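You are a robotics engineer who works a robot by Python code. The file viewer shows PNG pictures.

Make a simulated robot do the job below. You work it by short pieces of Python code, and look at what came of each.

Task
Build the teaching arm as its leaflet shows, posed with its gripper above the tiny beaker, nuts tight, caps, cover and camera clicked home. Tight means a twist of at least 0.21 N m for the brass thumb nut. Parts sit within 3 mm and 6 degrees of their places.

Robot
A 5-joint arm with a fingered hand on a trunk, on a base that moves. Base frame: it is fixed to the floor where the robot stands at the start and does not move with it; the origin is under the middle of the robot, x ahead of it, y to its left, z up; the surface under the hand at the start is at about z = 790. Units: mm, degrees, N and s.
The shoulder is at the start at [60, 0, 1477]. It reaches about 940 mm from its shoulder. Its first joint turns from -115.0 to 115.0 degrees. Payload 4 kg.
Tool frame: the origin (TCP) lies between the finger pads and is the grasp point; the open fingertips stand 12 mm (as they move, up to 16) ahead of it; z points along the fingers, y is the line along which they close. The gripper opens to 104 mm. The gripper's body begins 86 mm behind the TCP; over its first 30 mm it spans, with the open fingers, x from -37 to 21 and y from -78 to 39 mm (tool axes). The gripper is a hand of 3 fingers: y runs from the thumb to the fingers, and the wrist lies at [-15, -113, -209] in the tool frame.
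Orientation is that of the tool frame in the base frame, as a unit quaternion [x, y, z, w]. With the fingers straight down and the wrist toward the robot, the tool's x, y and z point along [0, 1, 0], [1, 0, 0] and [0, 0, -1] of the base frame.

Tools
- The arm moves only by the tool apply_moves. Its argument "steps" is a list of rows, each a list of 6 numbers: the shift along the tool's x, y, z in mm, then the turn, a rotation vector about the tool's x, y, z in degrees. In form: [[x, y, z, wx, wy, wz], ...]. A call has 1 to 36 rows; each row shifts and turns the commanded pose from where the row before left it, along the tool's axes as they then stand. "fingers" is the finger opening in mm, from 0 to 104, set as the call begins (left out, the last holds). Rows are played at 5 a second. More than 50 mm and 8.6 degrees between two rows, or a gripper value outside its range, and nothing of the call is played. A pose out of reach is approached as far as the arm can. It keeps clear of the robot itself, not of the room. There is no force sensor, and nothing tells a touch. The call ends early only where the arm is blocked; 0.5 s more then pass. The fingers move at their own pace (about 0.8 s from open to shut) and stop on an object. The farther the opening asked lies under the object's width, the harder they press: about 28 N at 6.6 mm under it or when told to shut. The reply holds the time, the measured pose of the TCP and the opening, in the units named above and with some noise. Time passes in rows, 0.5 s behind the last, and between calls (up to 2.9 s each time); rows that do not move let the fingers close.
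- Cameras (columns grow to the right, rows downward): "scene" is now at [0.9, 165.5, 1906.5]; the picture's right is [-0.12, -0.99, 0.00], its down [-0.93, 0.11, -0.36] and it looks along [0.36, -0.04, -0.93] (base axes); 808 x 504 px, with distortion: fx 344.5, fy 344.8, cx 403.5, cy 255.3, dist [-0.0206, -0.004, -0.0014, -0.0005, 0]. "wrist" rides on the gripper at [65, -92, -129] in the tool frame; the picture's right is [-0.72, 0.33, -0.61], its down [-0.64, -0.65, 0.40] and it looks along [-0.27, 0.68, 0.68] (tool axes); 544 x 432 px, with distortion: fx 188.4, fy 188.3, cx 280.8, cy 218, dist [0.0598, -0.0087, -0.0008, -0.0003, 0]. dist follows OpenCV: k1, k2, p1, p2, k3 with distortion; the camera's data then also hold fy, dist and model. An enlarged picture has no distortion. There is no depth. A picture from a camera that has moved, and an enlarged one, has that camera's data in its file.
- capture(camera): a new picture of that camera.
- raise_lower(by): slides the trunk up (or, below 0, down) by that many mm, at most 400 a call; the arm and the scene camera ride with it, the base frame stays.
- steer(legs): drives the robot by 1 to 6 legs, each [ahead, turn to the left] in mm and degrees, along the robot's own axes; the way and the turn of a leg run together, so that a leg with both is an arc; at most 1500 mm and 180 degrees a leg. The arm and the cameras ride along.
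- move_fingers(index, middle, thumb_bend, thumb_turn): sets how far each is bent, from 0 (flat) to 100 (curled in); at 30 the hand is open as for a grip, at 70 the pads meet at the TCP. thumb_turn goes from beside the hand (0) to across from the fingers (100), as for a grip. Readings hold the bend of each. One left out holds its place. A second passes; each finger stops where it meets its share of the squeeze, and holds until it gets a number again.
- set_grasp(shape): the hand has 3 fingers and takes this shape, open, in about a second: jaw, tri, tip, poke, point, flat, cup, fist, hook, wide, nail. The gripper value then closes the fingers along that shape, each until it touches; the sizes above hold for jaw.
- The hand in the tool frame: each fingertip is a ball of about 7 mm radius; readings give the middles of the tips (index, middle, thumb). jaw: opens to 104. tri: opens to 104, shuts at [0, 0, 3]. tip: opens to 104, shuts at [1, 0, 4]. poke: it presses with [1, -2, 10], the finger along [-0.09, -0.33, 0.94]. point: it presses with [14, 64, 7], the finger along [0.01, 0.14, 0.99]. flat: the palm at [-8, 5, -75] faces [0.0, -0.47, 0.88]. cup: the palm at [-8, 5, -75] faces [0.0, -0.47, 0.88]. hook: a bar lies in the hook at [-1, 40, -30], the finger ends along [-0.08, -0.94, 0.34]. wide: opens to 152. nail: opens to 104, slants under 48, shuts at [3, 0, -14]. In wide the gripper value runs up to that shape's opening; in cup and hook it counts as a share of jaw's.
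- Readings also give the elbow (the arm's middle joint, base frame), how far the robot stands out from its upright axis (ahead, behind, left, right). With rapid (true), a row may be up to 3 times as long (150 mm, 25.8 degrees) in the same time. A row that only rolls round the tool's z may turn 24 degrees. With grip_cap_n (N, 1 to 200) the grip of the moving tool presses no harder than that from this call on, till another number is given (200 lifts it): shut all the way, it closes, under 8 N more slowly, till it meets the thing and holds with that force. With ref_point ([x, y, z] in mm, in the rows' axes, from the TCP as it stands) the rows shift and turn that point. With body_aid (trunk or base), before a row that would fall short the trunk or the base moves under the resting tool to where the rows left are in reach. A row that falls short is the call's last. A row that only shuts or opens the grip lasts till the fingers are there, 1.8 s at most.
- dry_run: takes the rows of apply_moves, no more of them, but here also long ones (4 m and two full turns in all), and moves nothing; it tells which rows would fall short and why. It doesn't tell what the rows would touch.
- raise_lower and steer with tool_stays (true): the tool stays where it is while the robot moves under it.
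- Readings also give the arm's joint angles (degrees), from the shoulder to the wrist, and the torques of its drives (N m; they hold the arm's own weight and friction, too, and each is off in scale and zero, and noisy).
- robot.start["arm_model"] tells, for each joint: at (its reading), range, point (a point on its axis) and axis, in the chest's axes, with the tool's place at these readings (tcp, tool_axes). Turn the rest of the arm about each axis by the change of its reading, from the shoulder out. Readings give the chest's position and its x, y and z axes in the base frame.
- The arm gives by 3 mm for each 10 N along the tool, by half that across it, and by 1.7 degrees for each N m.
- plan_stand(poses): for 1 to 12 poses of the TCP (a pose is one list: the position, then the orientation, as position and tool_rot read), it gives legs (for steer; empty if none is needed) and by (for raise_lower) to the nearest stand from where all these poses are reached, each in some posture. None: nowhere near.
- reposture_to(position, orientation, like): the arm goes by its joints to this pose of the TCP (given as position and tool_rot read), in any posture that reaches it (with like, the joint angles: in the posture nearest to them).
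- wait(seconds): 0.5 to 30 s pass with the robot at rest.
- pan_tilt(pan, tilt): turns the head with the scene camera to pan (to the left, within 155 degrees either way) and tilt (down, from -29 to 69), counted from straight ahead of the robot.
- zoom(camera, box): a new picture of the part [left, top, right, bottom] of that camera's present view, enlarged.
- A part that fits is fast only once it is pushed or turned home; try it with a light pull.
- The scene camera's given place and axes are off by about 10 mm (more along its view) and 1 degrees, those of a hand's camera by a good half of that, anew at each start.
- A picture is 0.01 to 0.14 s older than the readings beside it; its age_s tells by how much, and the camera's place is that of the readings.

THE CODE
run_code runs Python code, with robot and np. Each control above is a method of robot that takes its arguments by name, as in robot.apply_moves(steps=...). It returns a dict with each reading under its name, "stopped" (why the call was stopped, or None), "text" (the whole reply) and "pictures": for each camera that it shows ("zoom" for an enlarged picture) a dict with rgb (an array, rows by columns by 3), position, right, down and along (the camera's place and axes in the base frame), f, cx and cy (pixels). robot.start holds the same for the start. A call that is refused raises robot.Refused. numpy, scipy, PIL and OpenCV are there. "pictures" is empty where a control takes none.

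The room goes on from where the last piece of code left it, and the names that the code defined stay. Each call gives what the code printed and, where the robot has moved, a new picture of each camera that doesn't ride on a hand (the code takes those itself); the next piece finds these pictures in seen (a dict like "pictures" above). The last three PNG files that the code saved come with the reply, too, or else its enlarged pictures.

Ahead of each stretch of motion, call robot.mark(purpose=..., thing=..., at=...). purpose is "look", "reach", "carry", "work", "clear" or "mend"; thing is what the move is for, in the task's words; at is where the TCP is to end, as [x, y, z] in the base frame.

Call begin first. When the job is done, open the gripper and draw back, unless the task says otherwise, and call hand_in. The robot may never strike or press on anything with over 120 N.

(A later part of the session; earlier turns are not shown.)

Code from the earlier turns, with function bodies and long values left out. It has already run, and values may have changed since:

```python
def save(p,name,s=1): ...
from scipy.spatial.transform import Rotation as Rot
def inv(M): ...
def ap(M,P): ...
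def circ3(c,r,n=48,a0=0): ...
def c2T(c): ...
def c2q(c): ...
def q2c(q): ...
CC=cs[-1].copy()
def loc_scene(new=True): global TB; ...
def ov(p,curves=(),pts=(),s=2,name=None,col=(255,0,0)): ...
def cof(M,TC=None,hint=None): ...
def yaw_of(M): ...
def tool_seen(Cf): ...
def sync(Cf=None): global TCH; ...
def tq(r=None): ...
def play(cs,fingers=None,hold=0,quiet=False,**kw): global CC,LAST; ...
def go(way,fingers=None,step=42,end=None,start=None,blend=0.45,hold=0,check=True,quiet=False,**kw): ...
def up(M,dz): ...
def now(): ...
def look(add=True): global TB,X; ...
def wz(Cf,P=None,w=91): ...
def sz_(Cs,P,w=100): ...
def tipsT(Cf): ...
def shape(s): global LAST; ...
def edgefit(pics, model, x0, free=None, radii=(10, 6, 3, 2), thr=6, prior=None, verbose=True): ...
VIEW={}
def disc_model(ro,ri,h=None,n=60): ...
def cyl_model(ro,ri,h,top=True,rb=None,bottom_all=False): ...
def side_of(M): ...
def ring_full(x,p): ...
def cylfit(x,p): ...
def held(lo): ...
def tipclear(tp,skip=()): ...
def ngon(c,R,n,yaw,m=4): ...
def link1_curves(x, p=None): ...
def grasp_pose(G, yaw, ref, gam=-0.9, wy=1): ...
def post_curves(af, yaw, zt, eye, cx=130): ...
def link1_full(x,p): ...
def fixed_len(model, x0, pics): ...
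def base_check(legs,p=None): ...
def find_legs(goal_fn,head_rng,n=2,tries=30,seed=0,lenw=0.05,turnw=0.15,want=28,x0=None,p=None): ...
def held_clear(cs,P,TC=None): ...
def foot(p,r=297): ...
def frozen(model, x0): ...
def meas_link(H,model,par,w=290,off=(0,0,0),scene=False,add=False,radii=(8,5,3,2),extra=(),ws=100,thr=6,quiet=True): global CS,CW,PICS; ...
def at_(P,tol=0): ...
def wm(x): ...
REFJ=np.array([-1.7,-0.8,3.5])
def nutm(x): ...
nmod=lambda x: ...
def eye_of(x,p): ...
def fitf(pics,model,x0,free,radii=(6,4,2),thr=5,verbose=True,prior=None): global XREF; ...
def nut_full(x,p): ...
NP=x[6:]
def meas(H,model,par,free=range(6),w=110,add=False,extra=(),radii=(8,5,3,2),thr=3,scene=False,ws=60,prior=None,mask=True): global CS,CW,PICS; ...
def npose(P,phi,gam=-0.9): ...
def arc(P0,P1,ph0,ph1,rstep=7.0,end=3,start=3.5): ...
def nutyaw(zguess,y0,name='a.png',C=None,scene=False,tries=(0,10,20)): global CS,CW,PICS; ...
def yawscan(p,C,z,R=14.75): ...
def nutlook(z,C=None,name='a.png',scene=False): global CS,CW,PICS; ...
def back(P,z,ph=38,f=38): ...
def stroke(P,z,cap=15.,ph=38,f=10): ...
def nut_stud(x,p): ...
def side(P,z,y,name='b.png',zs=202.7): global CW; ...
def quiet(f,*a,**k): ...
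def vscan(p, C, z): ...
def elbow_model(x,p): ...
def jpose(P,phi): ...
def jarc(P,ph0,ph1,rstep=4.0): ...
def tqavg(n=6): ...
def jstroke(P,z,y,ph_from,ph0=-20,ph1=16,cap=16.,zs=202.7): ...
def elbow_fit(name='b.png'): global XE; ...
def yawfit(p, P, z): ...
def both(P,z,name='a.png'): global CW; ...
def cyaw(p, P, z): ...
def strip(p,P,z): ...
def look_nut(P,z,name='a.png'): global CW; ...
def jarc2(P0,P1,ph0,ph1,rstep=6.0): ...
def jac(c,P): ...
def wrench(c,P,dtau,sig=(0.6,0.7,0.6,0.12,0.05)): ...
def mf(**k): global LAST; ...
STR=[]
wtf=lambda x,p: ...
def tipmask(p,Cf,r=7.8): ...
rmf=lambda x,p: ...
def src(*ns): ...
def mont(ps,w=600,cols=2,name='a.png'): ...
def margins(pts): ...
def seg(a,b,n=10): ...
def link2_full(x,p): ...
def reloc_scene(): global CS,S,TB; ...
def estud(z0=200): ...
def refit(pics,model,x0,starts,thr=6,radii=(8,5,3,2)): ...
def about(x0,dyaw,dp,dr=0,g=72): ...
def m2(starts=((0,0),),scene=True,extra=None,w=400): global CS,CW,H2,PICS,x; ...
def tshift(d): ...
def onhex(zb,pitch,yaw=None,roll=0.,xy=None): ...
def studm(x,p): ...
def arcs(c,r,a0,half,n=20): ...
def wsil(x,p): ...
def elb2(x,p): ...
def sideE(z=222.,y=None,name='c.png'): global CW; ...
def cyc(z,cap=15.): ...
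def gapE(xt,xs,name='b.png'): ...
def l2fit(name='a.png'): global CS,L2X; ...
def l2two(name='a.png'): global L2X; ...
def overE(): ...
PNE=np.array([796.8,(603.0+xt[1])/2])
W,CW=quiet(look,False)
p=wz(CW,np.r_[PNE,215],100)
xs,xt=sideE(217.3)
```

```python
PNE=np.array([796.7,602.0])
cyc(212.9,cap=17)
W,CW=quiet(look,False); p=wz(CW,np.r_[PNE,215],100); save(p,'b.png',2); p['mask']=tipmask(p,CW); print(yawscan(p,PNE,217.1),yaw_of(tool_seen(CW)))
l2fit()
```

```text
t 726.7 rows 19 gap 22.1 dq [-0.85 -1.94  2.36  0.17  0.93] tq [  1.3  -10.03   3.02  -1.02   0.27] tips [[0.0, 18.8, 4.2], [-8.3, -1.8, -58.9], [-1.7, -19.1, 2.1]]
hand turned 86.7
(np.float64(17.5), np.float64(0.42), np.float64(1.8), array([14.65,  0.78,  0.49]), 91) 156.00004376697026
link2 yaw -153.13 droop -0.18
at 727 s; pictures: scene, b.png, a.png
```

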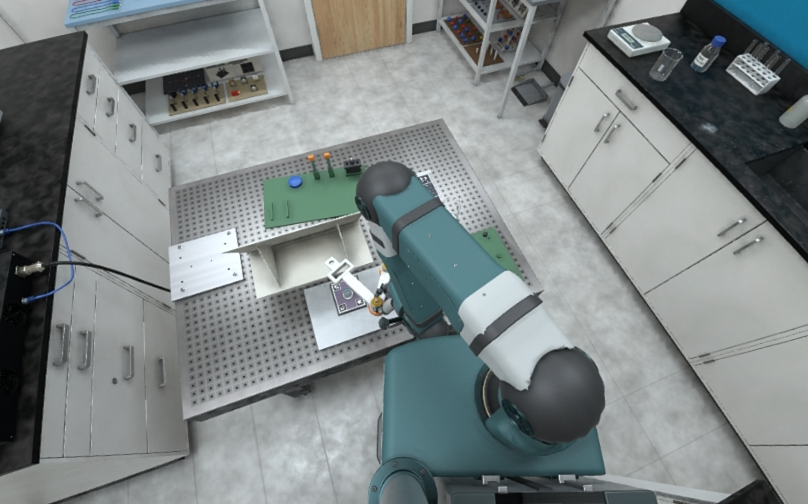

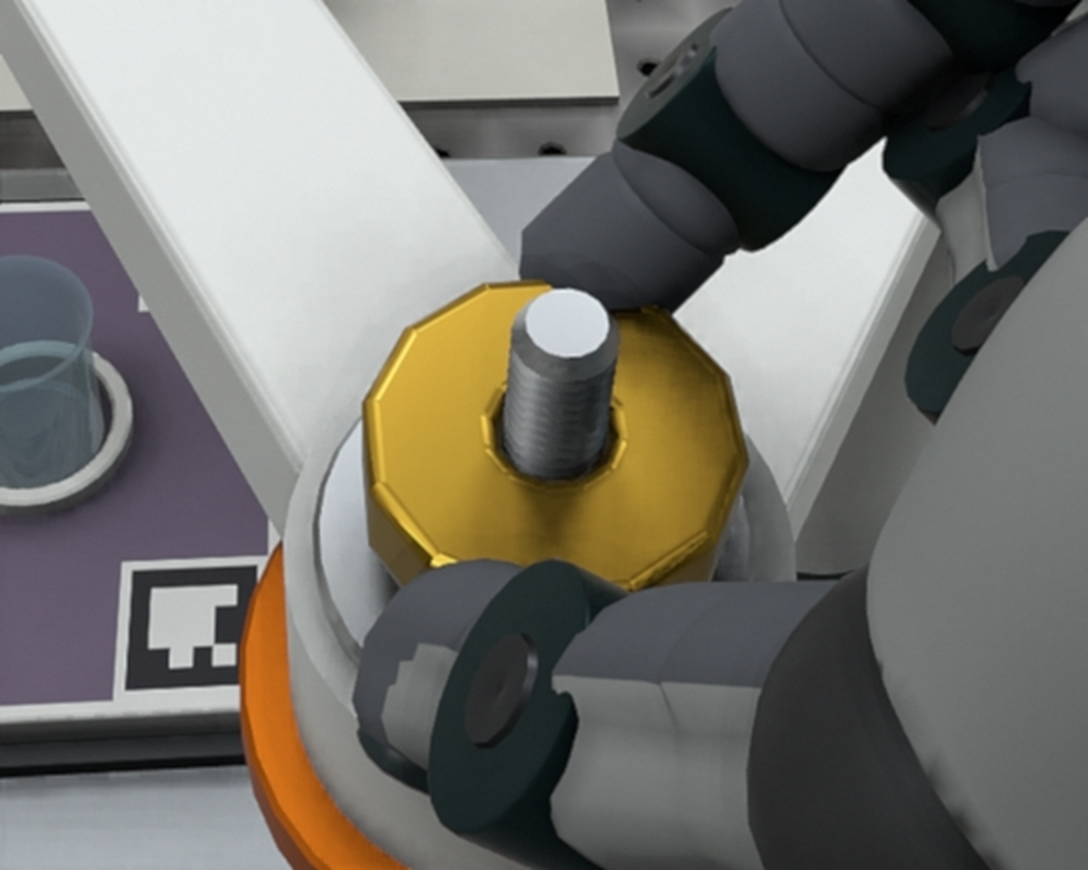

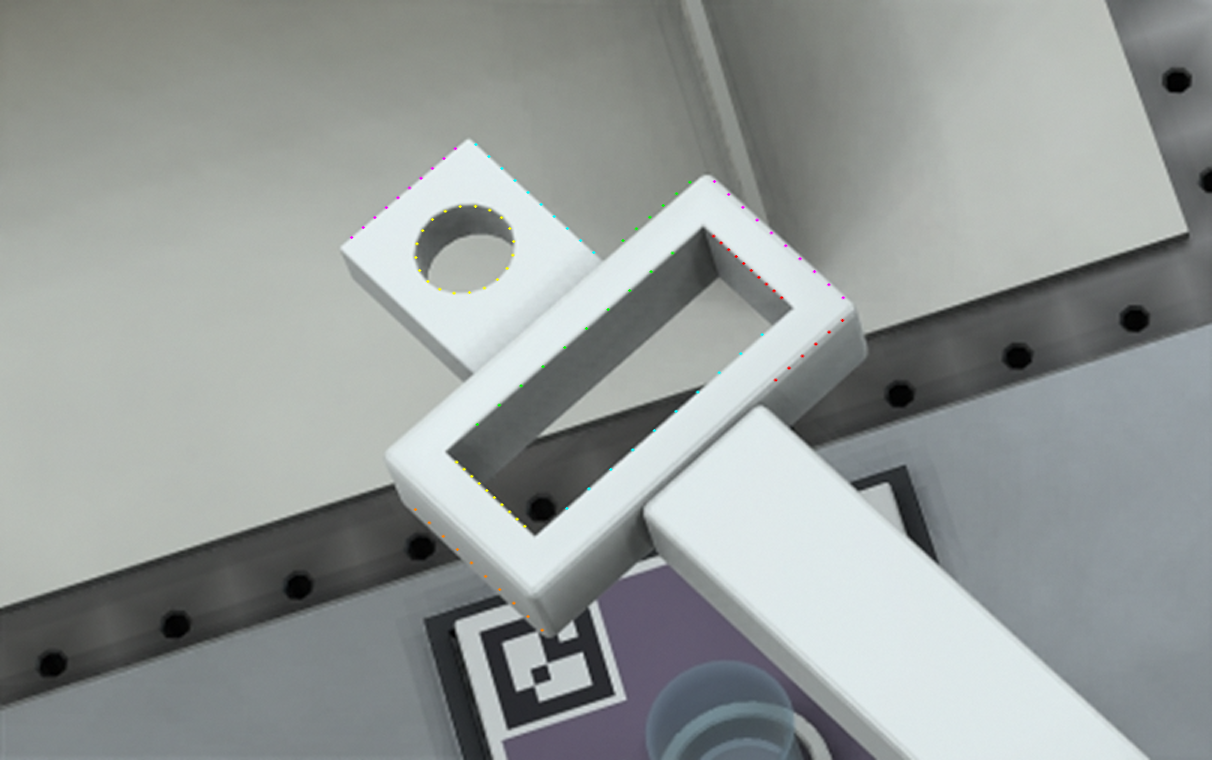

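```python
PNE=np.array([796.9,602.4])
play([CC],fingers=42,hold=1,quiet=True)
PN=np.r_[PNE,212.8]
Mup=jpose(PN+[0,0,34],8)
go([up(now(),16),Mup],step=30,start=10)
shape('jaw')
go([jpose(PN+[0,0,16],-16),jpose(PN,-20)],fingers=42,step=24,end=5,hold=1)
xs,xt=sideE(217.1); overE(); print(tipsT(CW))
```

```text
clear {'post': (105, 'palm'), 'link1': (35, 'palm'), 'link2': (42, 'palm')}
t 730.9 rows 8 gap 43.3 dq [-0.65 -2.05  1.69  0.58  0.72] tq [ -0.14 -10.74   0.78  -0.73   0.13] tips [[-0.4, 27.8, 4.3], [-9.4, -3.1, -47.2], [0.4, -28.5, 3.1]]
jaw t 731.8 gap 100.8 tips [[5.5, 58.7, 4.7], [-11.6, 54.8, 4.2], [0.3, -59.5, 2.6]]
clear {'link1': (30, 'palm'), 'link2': (51, 'palm')}
t 733.8 rows 9 gap 42.3 dq [-0.66 -2.15  1.89  0.85  0.71] tq [ -0.66 -10.8    1.26  -0.77   0.07] tips [[5.5, 27.7, 4.3], [-10.7, 27.6, 4.0], [-0.1, -28.6, 3.1]]
stud [796.8  602.96 230.3 ] nut z 217.06 yaw 17.7 over 13.25 (np.float64(17.9), np.float64(0.84)) ref [797.22 602.45 210.86] tips [798.99 600.52 210.05]
over 13.23 [796.85 602.91 230.34] [217.11  17.85]
[[781.   578.71 208.82]
 [770.27 589.46 214.48]
 [816.98 622.32 211.28]]
at 734 s; pictures: scene, c.png
```

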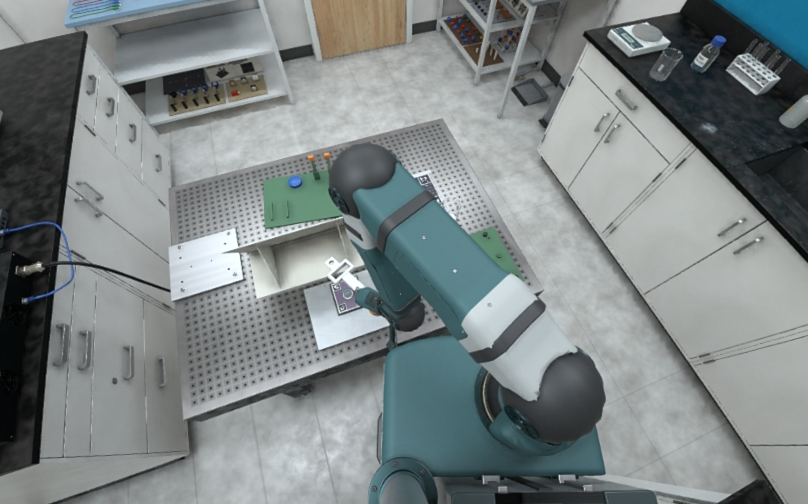

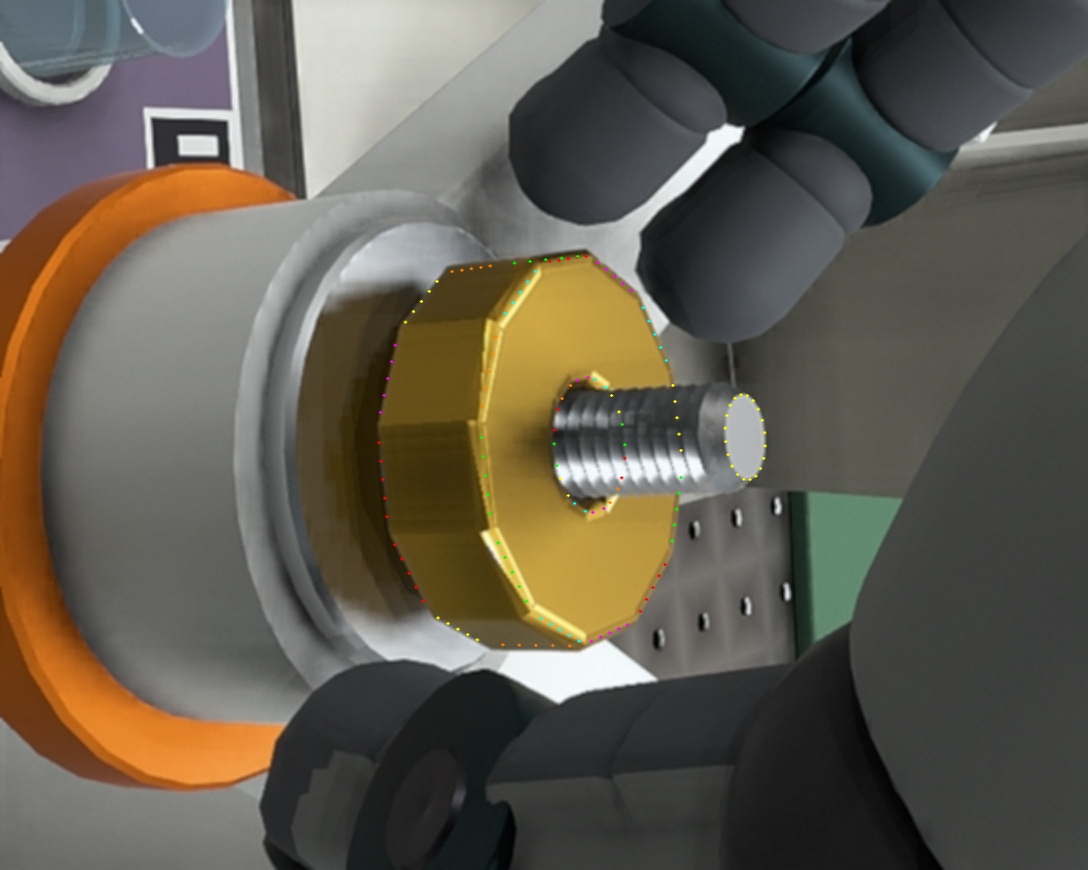

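```python
PNE=np.array([796.9,602.8]); PN=np.r_[PNE,212.7]
def jst(cap=18.,ph0=-20,ph1=16,rstep=5):
    play([CC,cof(jpose(PN,ph0))],fingers=12,hold=2,quiet=True,grip_cap_n=float(cap)); h0=yaw_of(now())
    play(jarc(PN,ph0,ph1,rstep=rstep),hold=1); print('hand turned %.1f'%((h0-yaw_of(now()))%360))
    return both(PNE,217.0,name='b.png')
p=jst(); l2fit()
```

```text
t 738.3 rows 15 gap 13.6 dq [-1.32 -3.03  2.67  1.25  1.2 ] tq [ 1.93 -8.91 -0.31  0.06 -0.42] tips [[6.4, 9.1, 2.9], [-11.9, 17.4, 5.9], [5.1, -9.6, 0.7]]
hand turned 49.2
nut yaw edges 0.0 0.0 outline 26.8 hand yaw 176.6
link2 yaw -153.46 droop 1.07
at 738 s; pictures: scene, b.png, a.png
```

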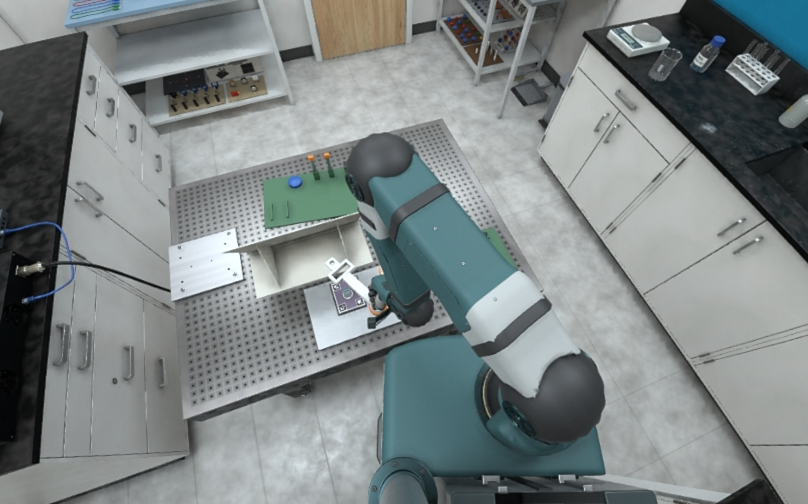

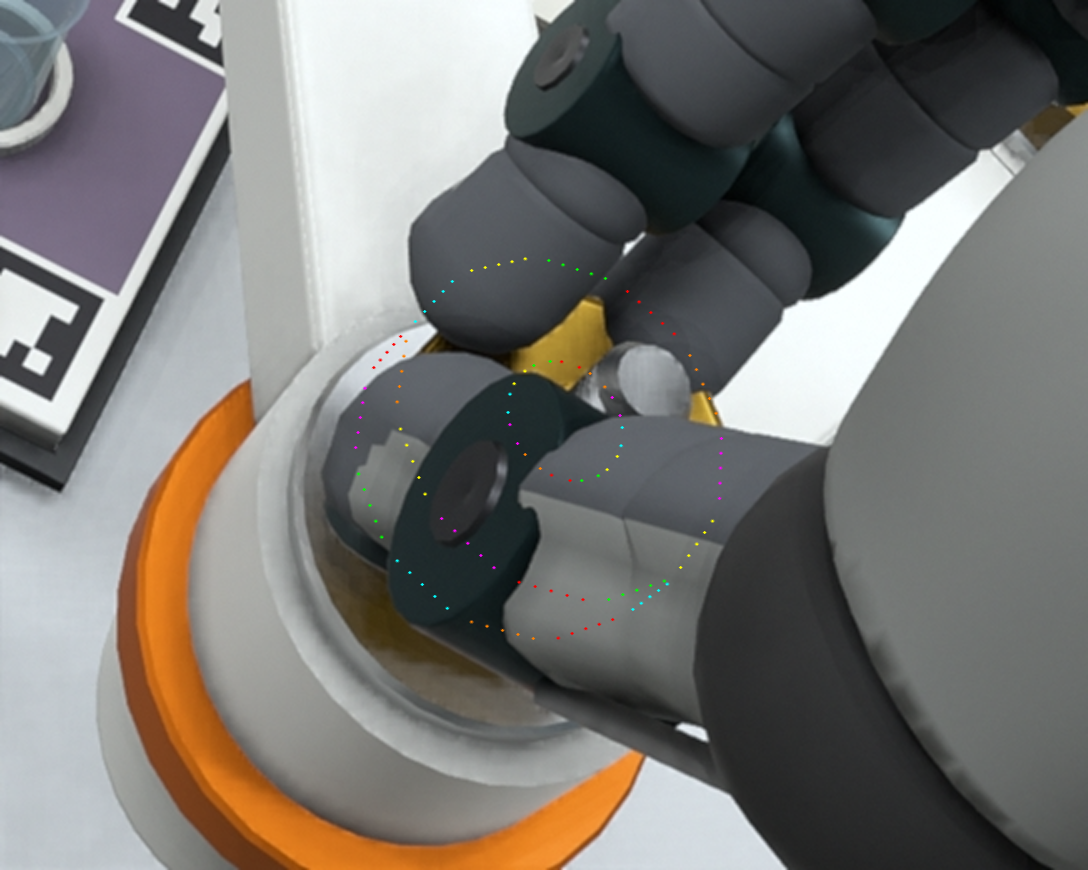

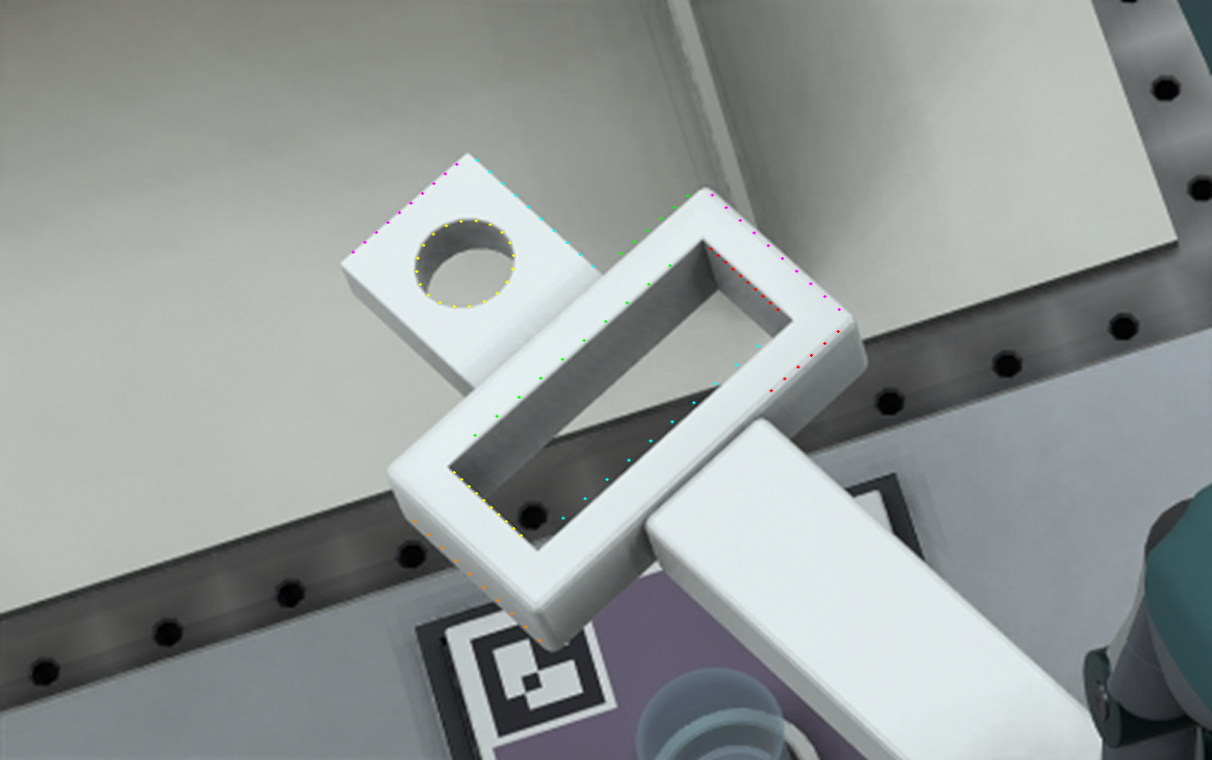

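```python
play([CC],fingers=42,hold=2)
W,CW=quiet(look,False); CS=quiet(loc_scene)[1]
pw=wz(CW,np.r_[PNE,213],100); ps=sz_(CS,np.r_[PNE,213],45)
for p in (pw,ps): p['mask']=tipmask(p,CW)
xt=edgefit([pw],lambda x: [circ3(x[:3],3.0,20)],np.r_[797.5,604,230.3],free=[0,1],radii=(20,12,8,5,3),thr=3)
print(yawscan(pw,xt,217.0),vscan(pw,xt,217.0))
x=fitf([pw],nut_full,np.r_[xt[:2],217,yawscan(pw,xt,217.0)[0],0,0,NP],[0,1,3],radii=(8,5,3),thr=3); ov(pw,nut_full(x,pw)+[circ3(xt[:3],3.0,20)],name='a.png'); ov(ps,nut_full(x,ps),s=1.5,name='b.png'); print(tipsT(CW))
```

```text
t 739.6 rows 2 gap 42.2 dq [-0.72 -2.23  1.97  0.85  0.6 ] tq [  0.08 -10.62   1.39  -0.84   0.01] tips [[6.0, 28.4, 4.5], [-10.4, 28.1, 4.3], [-1.5, -30.1, 3.2]]
fit [798.63 605.01 230.3 ] inl 16 / 20 sd [0.04 0.03]
(np.float64(26.5), np.float64(0.3), np.float64(1.81), array([14.68,  0.53, -0.23]), 123) (np.float64(25.5), np.float64(0.73))
fit [798.88 604.98 217.    26.76   0.     0.    14.52  14.49   5.08   9.09] inl 71 / 119 sd [0.02 0.02 0.5 ]
[[767.31 596.63 214.68]
 [768.55 612.39 210.32]
 [826.15 600.63 213.66]]
at 740 s; pictures: scene, a.png, b.png
```

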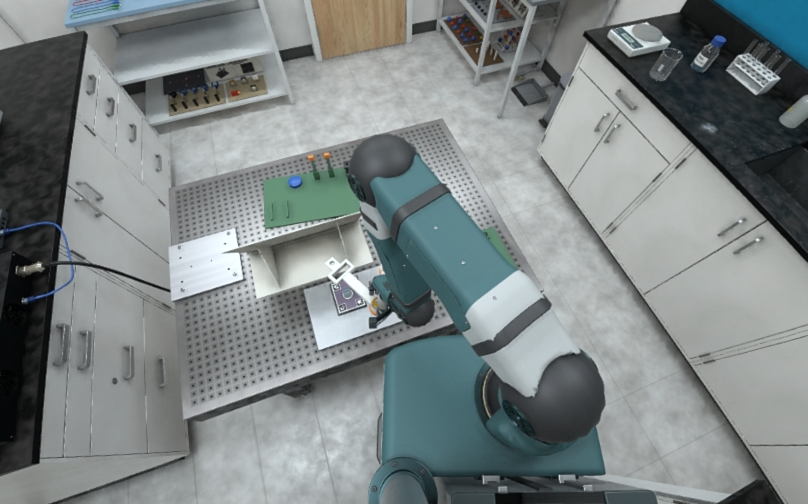

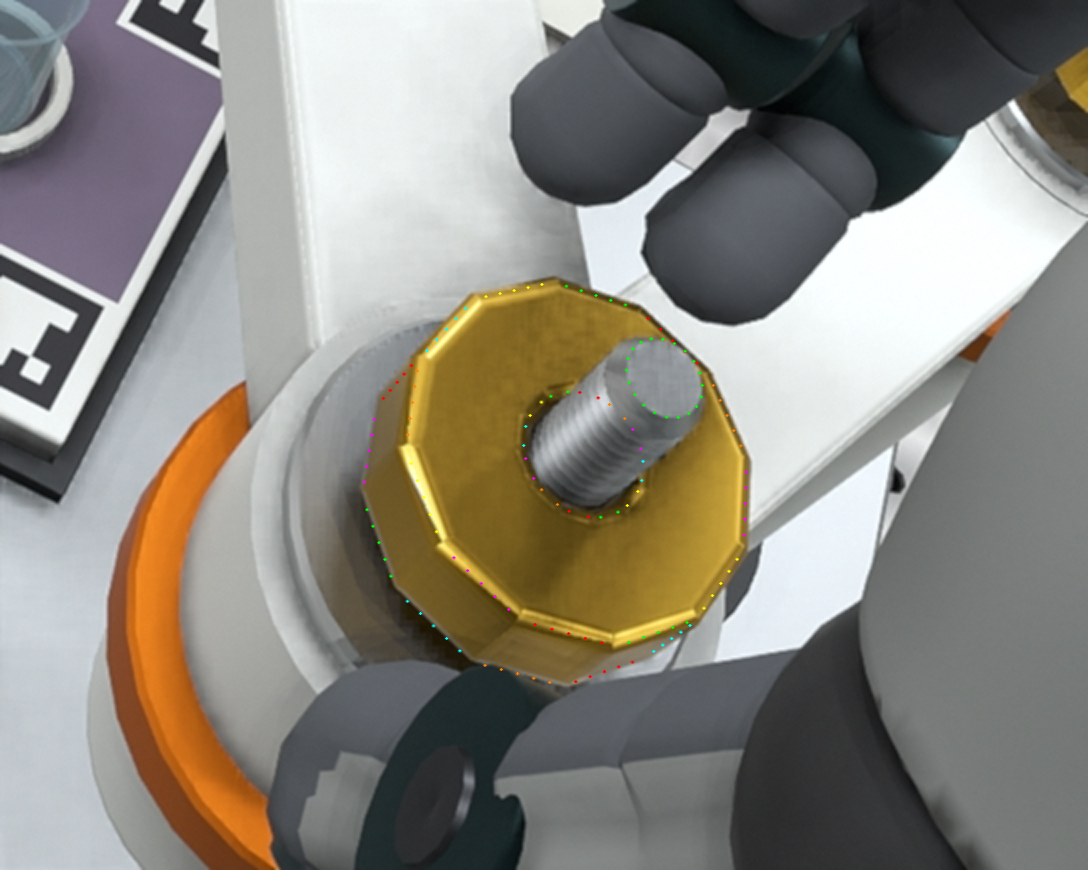

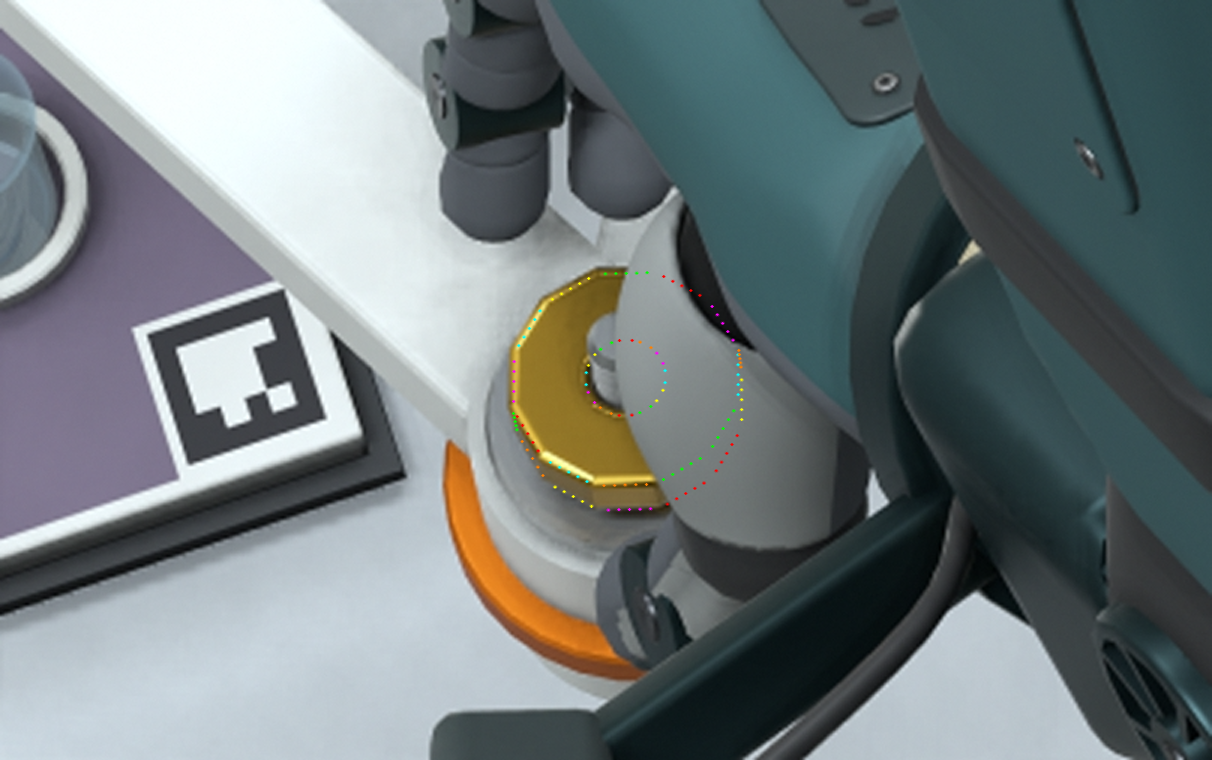

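```python
PNE=np.array([798.75,605.0]); PN=np.r_[PNE,212.3]
play(jarc(PN,16,7,rstep=6),hold=1)
p0=both(PNE,217.0); STR.clear(); STR.append(strip(p0,PNE,217.0)); print(ap(now(),REFJ))
mf(index=45,middle=55,thumb_bend=54,thumb_turn=95)
W,CW=quiet(look,False); print(tipsT(CW)); save(wz(CW,np.r_[PNE,213],100),'a.png',2)
```

```text
t 740.7 rows 5 gap 42.1 dq [-0.73 -2.08  1.98  0.75  0.7 ] tq [ -0.45 -11.19   1.08  -0.68   0.04] tips [[6.0, 28.4, 4.5], [-10.4, 28.1, 4.3], [0.3, -30.5, 2.8]]
nut yaw edges 25.9 0.88 outline 28.5 hand yaw 188.0
[799.4  605.13 212.21]
t 741.6 bend [45.0, 54.0, 53.0, 97.0] tips [[5.7, 39.2, 3.7], [-10.9, 26.9, 3.5], [7.1, -30.1, 2.3]] tq [ -0.32 -10.85   1.13  -0.77   0.1 ] {}
[[760.68 592.   213.26]
 [770.58 610.02 211.28]
 [829.49 600.37 214.51]]
at 742 s; pictures: scene, a.png
```

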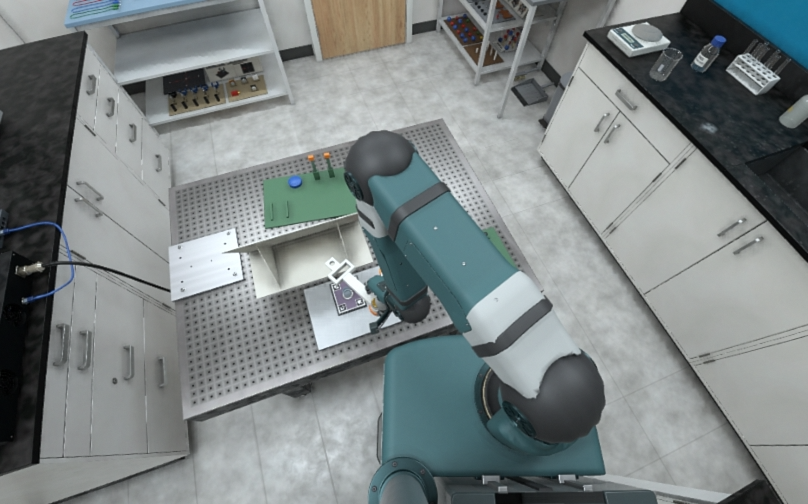

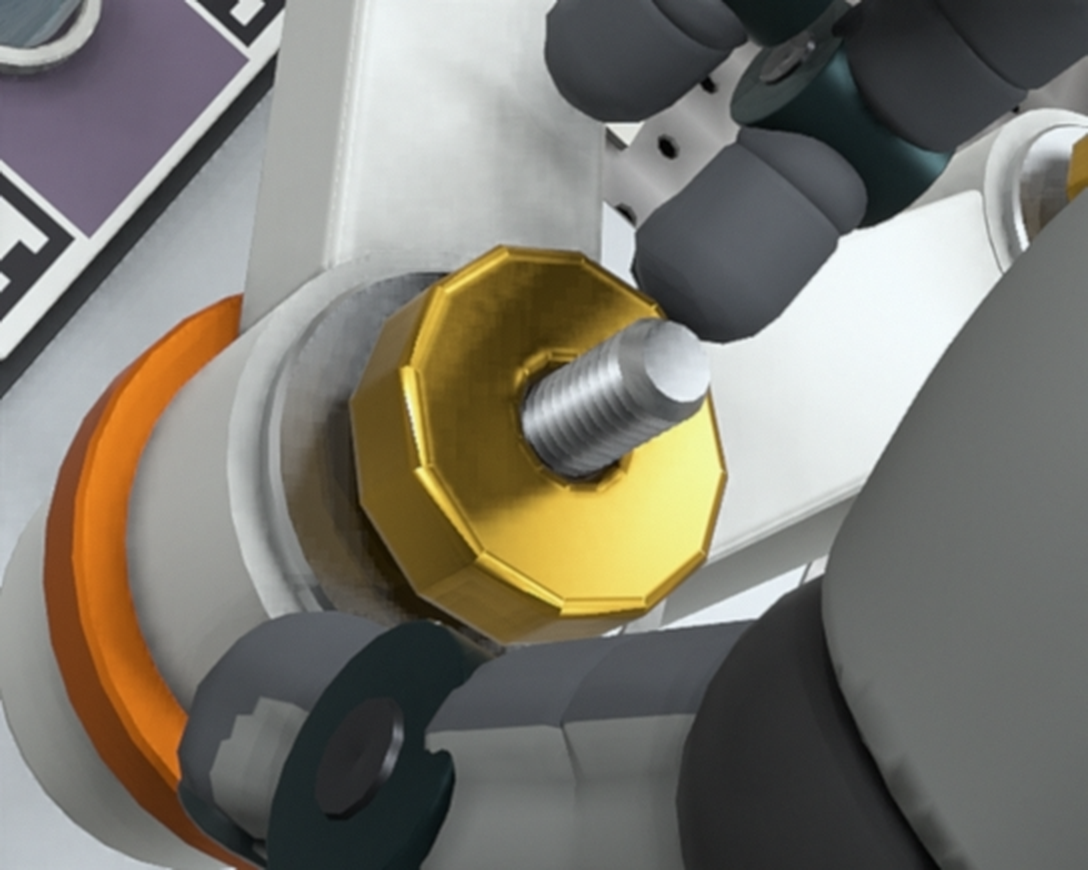

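```python
play([CC,cof(jpose(PN+[-0.3,0,-1.2],7))],quiet=True)
mf(middle=75,thumb_bend=75)
p1=both(PNE,217.0); STR.append(strip(p1,PNE,217.0)); print(tipsT(CW)); save(np.vstack(STR),'b.png',1.5)
```

```text
t 743.4 bend [45.0, 64.0, 67.0, 98.0] tips [[5.7, 39.2, 3.7], [-11.3, 17.1, 1.8], [7.9, -14.9, 3.7]] tq [ -0.65 -12.26  -0.79  -1.38   0.23] {}
nut yaw edges 13.8 0.49 outline 29.7 hand yaw 188.0
[[761.64 592.43 212.36]
 [781.15 612.43 212.03]
 [815.52 597.77 212.51]]
at 743 s; pictures: scene, a.png, b.png
```

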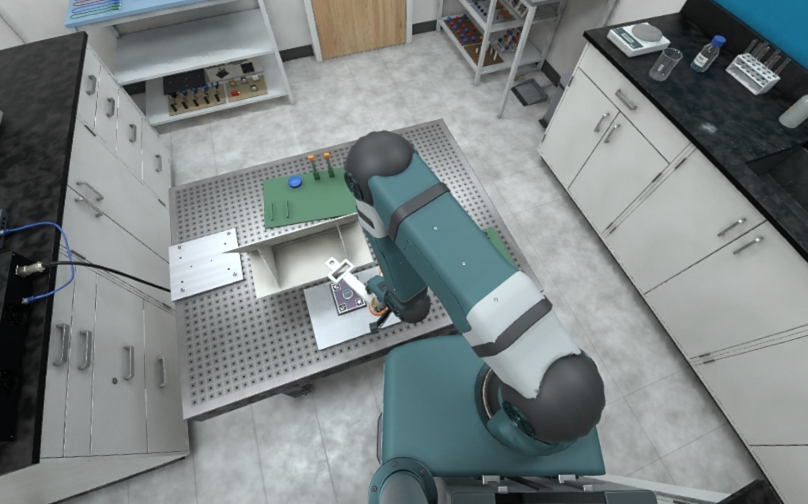

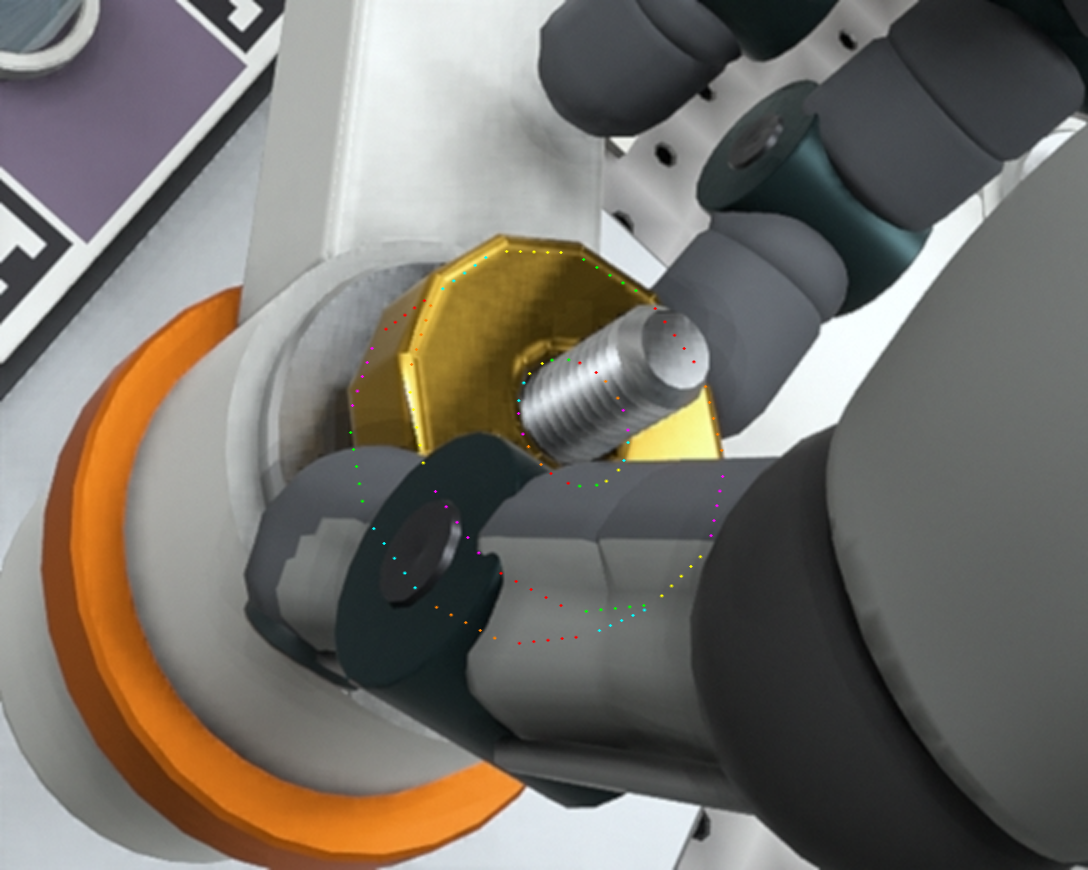

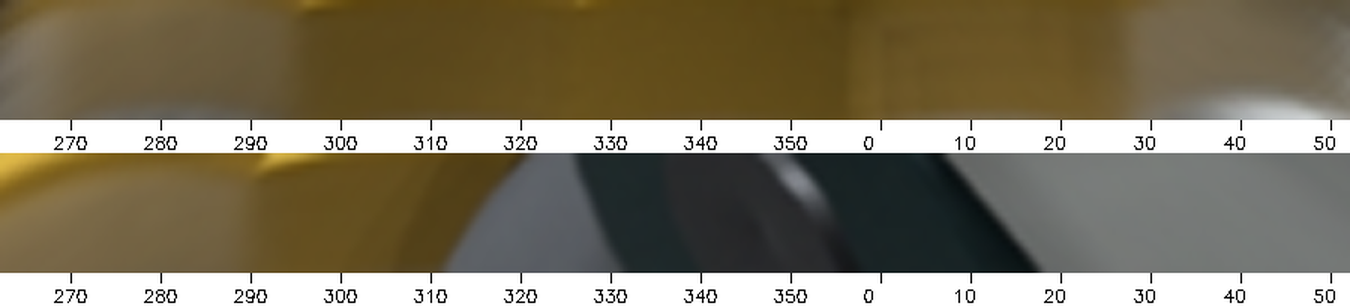

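```python
def nutyaw(z=217.0,name='a.png'):
    global CW
    W,CW=quiet(look,False); p=wz(CW,np.r_[PNE,213],100); p['mask']=tipmask(p,CW)
    xt=edgefit([p],lambda x: [circ3(x[:3],3.0,20)],np.r_[PNE,230.3],free=[0,1],radii=(20,12,8,5,3),thr=3,verbose=False)
    r=yawscan(p,xt,z); ov(p,nut_full(np.r_[xt[:2],z,r[0],0,0,NP],p)+[circ3(xt[:3],3.0,20)],name=name); print('stud',xt[:2],'yaw',float(r[0]),float(r[1]),r[4]); return p,xt
p,xt=nutyaw(name='b.png')
play([CC],hold=1,grip_cap_n=28.)
mf(middle=78,thumb_bend=78)
p,xt=nutyaw(); print(tipsT(CW))
```

```text
stud [798.75 605.  ] yaw 28.0 0.07 48
t 744.1 rows 1 gap 38.5 dq [-0.79 -2.17  2.15  0.77  0.8 ] tq [ -0.22 -11.85  -0.27  -1.16   0.22] tips [[5.7, 39.2, 3.7], [-11.3, 17.1, 1.8], [9.3, -13.0, 4.8]]
t 745.0 bend [45.0, 66.0, 69.0, 97.0] tips [[5.7, 39.2, 3.7], [-10.4, 14.2, 2.4], [9.8, -9.5, 3.5]] tq [  0.63 -12.49  -0.67  -1.52   0.32] {}
stud [798.75 605.  ] yaw 0.5 0.32 39
[[761.91 591.59 211.55]
 [784.38 611.09 210.72]
 [810.69 594.47 212.11]]
at 745 s; pictures: scene, b.png, a.png
```

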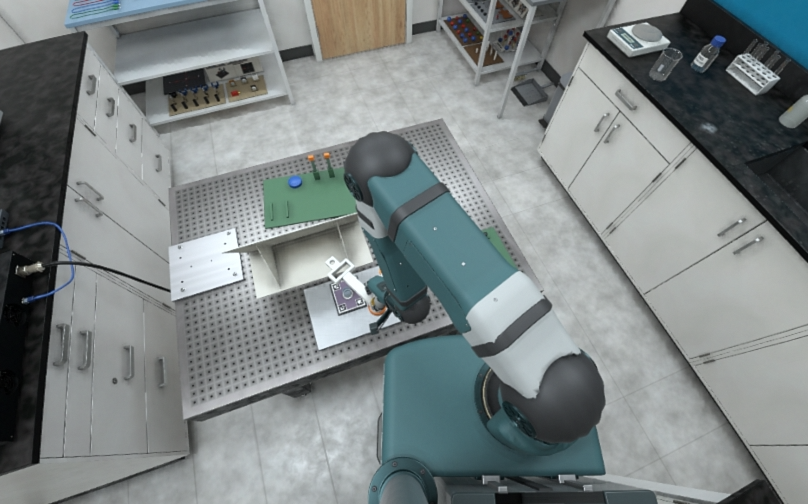

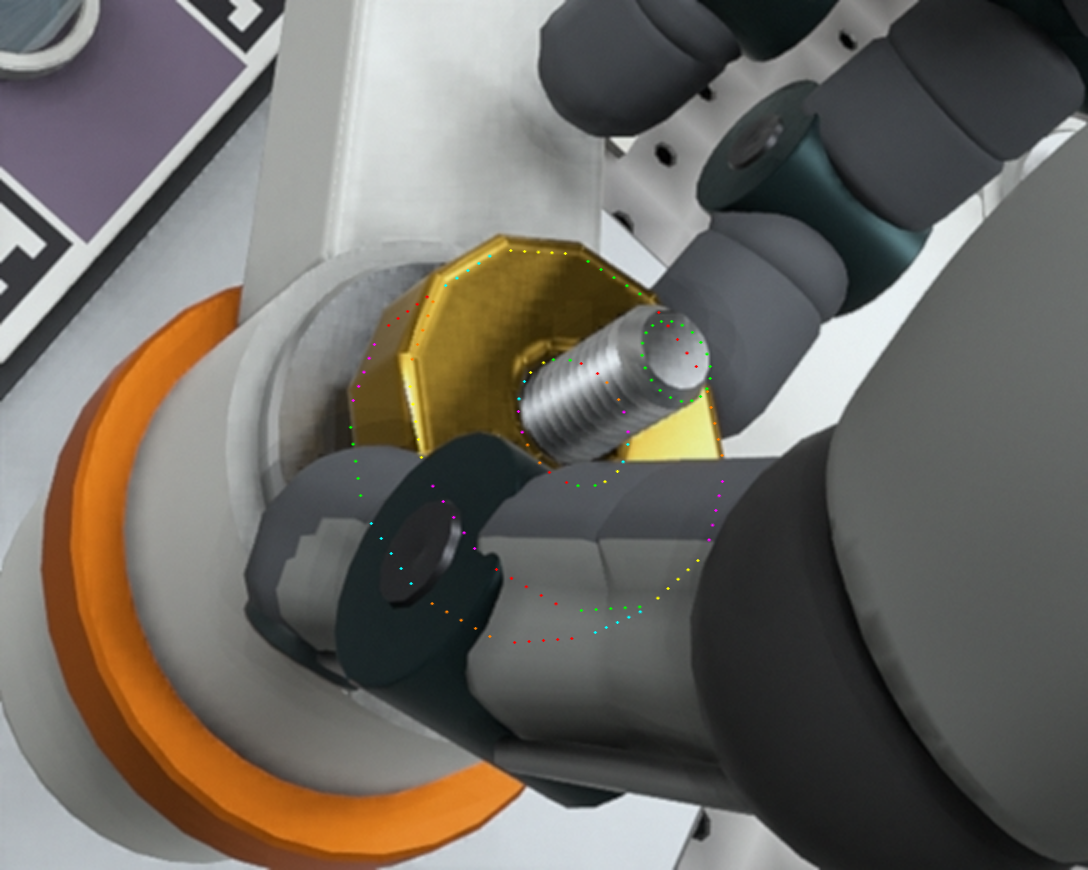

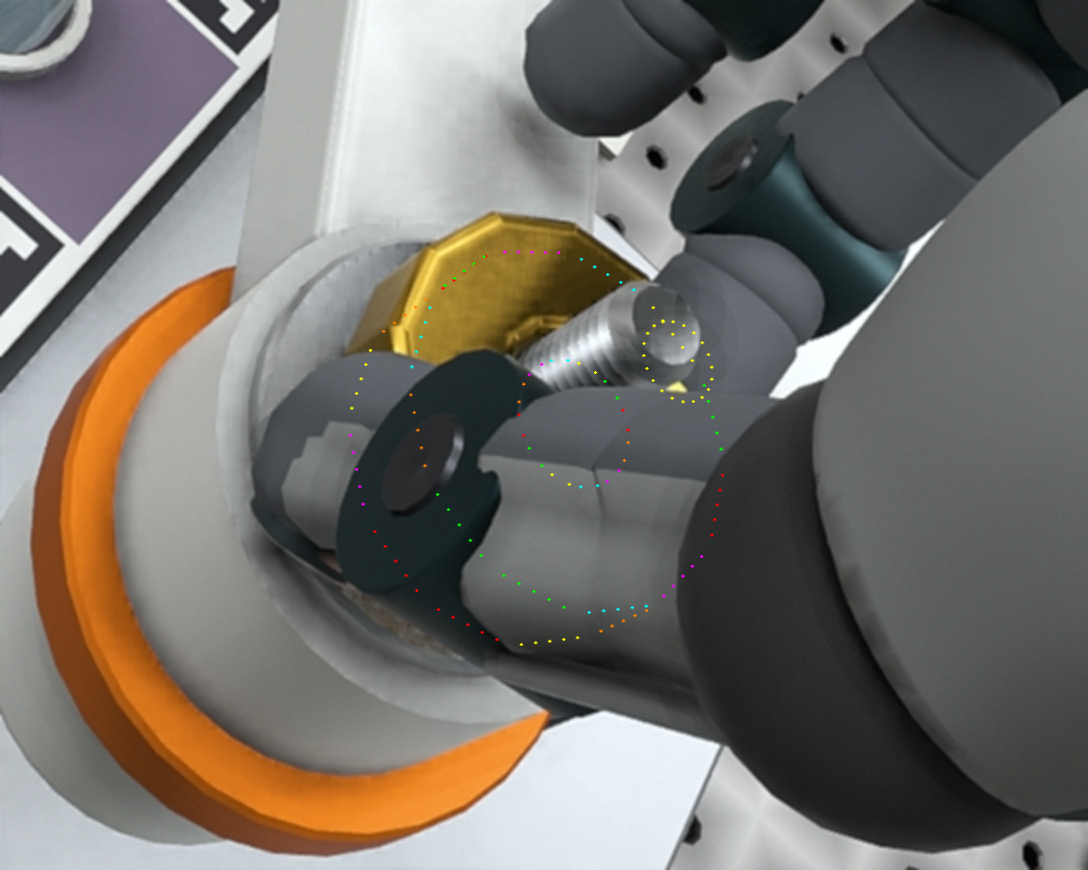

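```python
def tqavg(n=25):
    v=[]
    for i in range(n):
        r=robot.capture(camera='wrist')
        if 'joint torques' not in r: print(r.keys()); return None
        v.append(tq(r))
    v=np.array(v); print('tq',v.mean(0),'sd',v.std(0),'t',r.get('clock')); return v.mean(0)
T1=tqavg()
```

```text
dict_keys(['stopped', 'text', 'taken', 'pictures'])
at 745 s; pictures: none, as the robot has not moved
```

```python
T1=[tq()]
for i in range(3): LAST=robot.wait(seconds=0.5); T1.append(tq())
T1=np.array(T1); print(T1,LAST['fingertips'])
W,CW=quiet(look,False); save(wz(CW,np.r_[PNE,213],100),'b.png',2)
mf(middle=54,thumb_bend=53)
T0=[tq()]
LAST=robot.wait(seconds=0.5); T0.append(tq()); T0=np.array(T0); print(T0)
# statics
def jac(P):
    q=c2q(CC); J=[]
    def fk(q): 
        return TCH@c2T(q2c(q))
    M=fk(q); r=ap(inv(M),P)
    for i in range(5):
        d=np.zeros(5); d[i]=0.01; M2=fk(q+d); w=Rot.from_matrix(M2[:3,:3]@M[:3,:3].T).as_rotvec()
        J.append(np.r_[(ap(M2,r)-P)/1000,w]/np.radians(0.01))
    return np.array(J)
J=jac(np.r_[797.5,602.5,212]); dT=T1.mean(0)-T0.mean(0); sg=np.array([.4,.4,.4,.06,.03])
A=J[:,[0,1,2,5]]; s=np.linalg.lstsq(A/sg[:,None],dT/sg,rcond=None)[0]; print('dT',dT,'F,Mz',s,'sd',np.sqrt(np.diag(np.linalg.inv((A/sg[:,None]).T@(A/sg[:,None])))))
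W,CW=quiet(look,False); p=wz(CW,np.r_[PNE,213],100); p['mask']=tipmask(p,CW)
x=fitf([p],nut_full,np.r_[797.3,602.5,217,26,0,0,NP],[0,1,3],radii=(14,8,5,3),thr=3); ov(p,nut_full(x,p),name='a.png'); print(yawscan(p,x,217.),vscan(p,x,217.))
```

```text
[[  0.63 -12.49  -0.67  -1.52   0.32]
 [  0.93 -11.97  -0.59  -1.48   0.23]
 [  1.01 -11.89  -0.6   -1.39   0.18]
 [  1.18 -11.99  -0.22  -1.39   0.16]] [[5.7, 39.2, 3.7], [-10.4, 14.2, 2.4], [9.8, -9.5, 3.5]]
t 747.8 bend [45.0, 54.0, 52.0, 96.0] tips [[5.7, 39.2, 3.7], [-10.3, 28.3, 4.2], [8.0, -30.4, 2.9]] tq [ -0.21 -10.91   1.28  -0.77   0.01] {}
[[ -0.21 -10.91   1.28  -0.77   0.01]
 [ -0.22 -10.98   1.35  -0.75   0.08]]
dT [ 1.15 -1.14 -1.83 -0.68  0.18] F,Mz [-4.03  1.08 -0.6  -0.25] sd [0.79 0.97 1.37 0.05]
fit [796.72 602.28 217.    25.49   0.     0.    14.52  14.49   5.08   9.09] inl 66 / 119 sd [0.03 0.03 0.57]
(np.float64(25.5), np.float64(0.34), np.float64(1.79), array([14.7 ,  0.39, -0.42]), 99) (np.float64(22.9), np.float64(0.91))
at 748 s; pictures: scene, b.png, a.png
```

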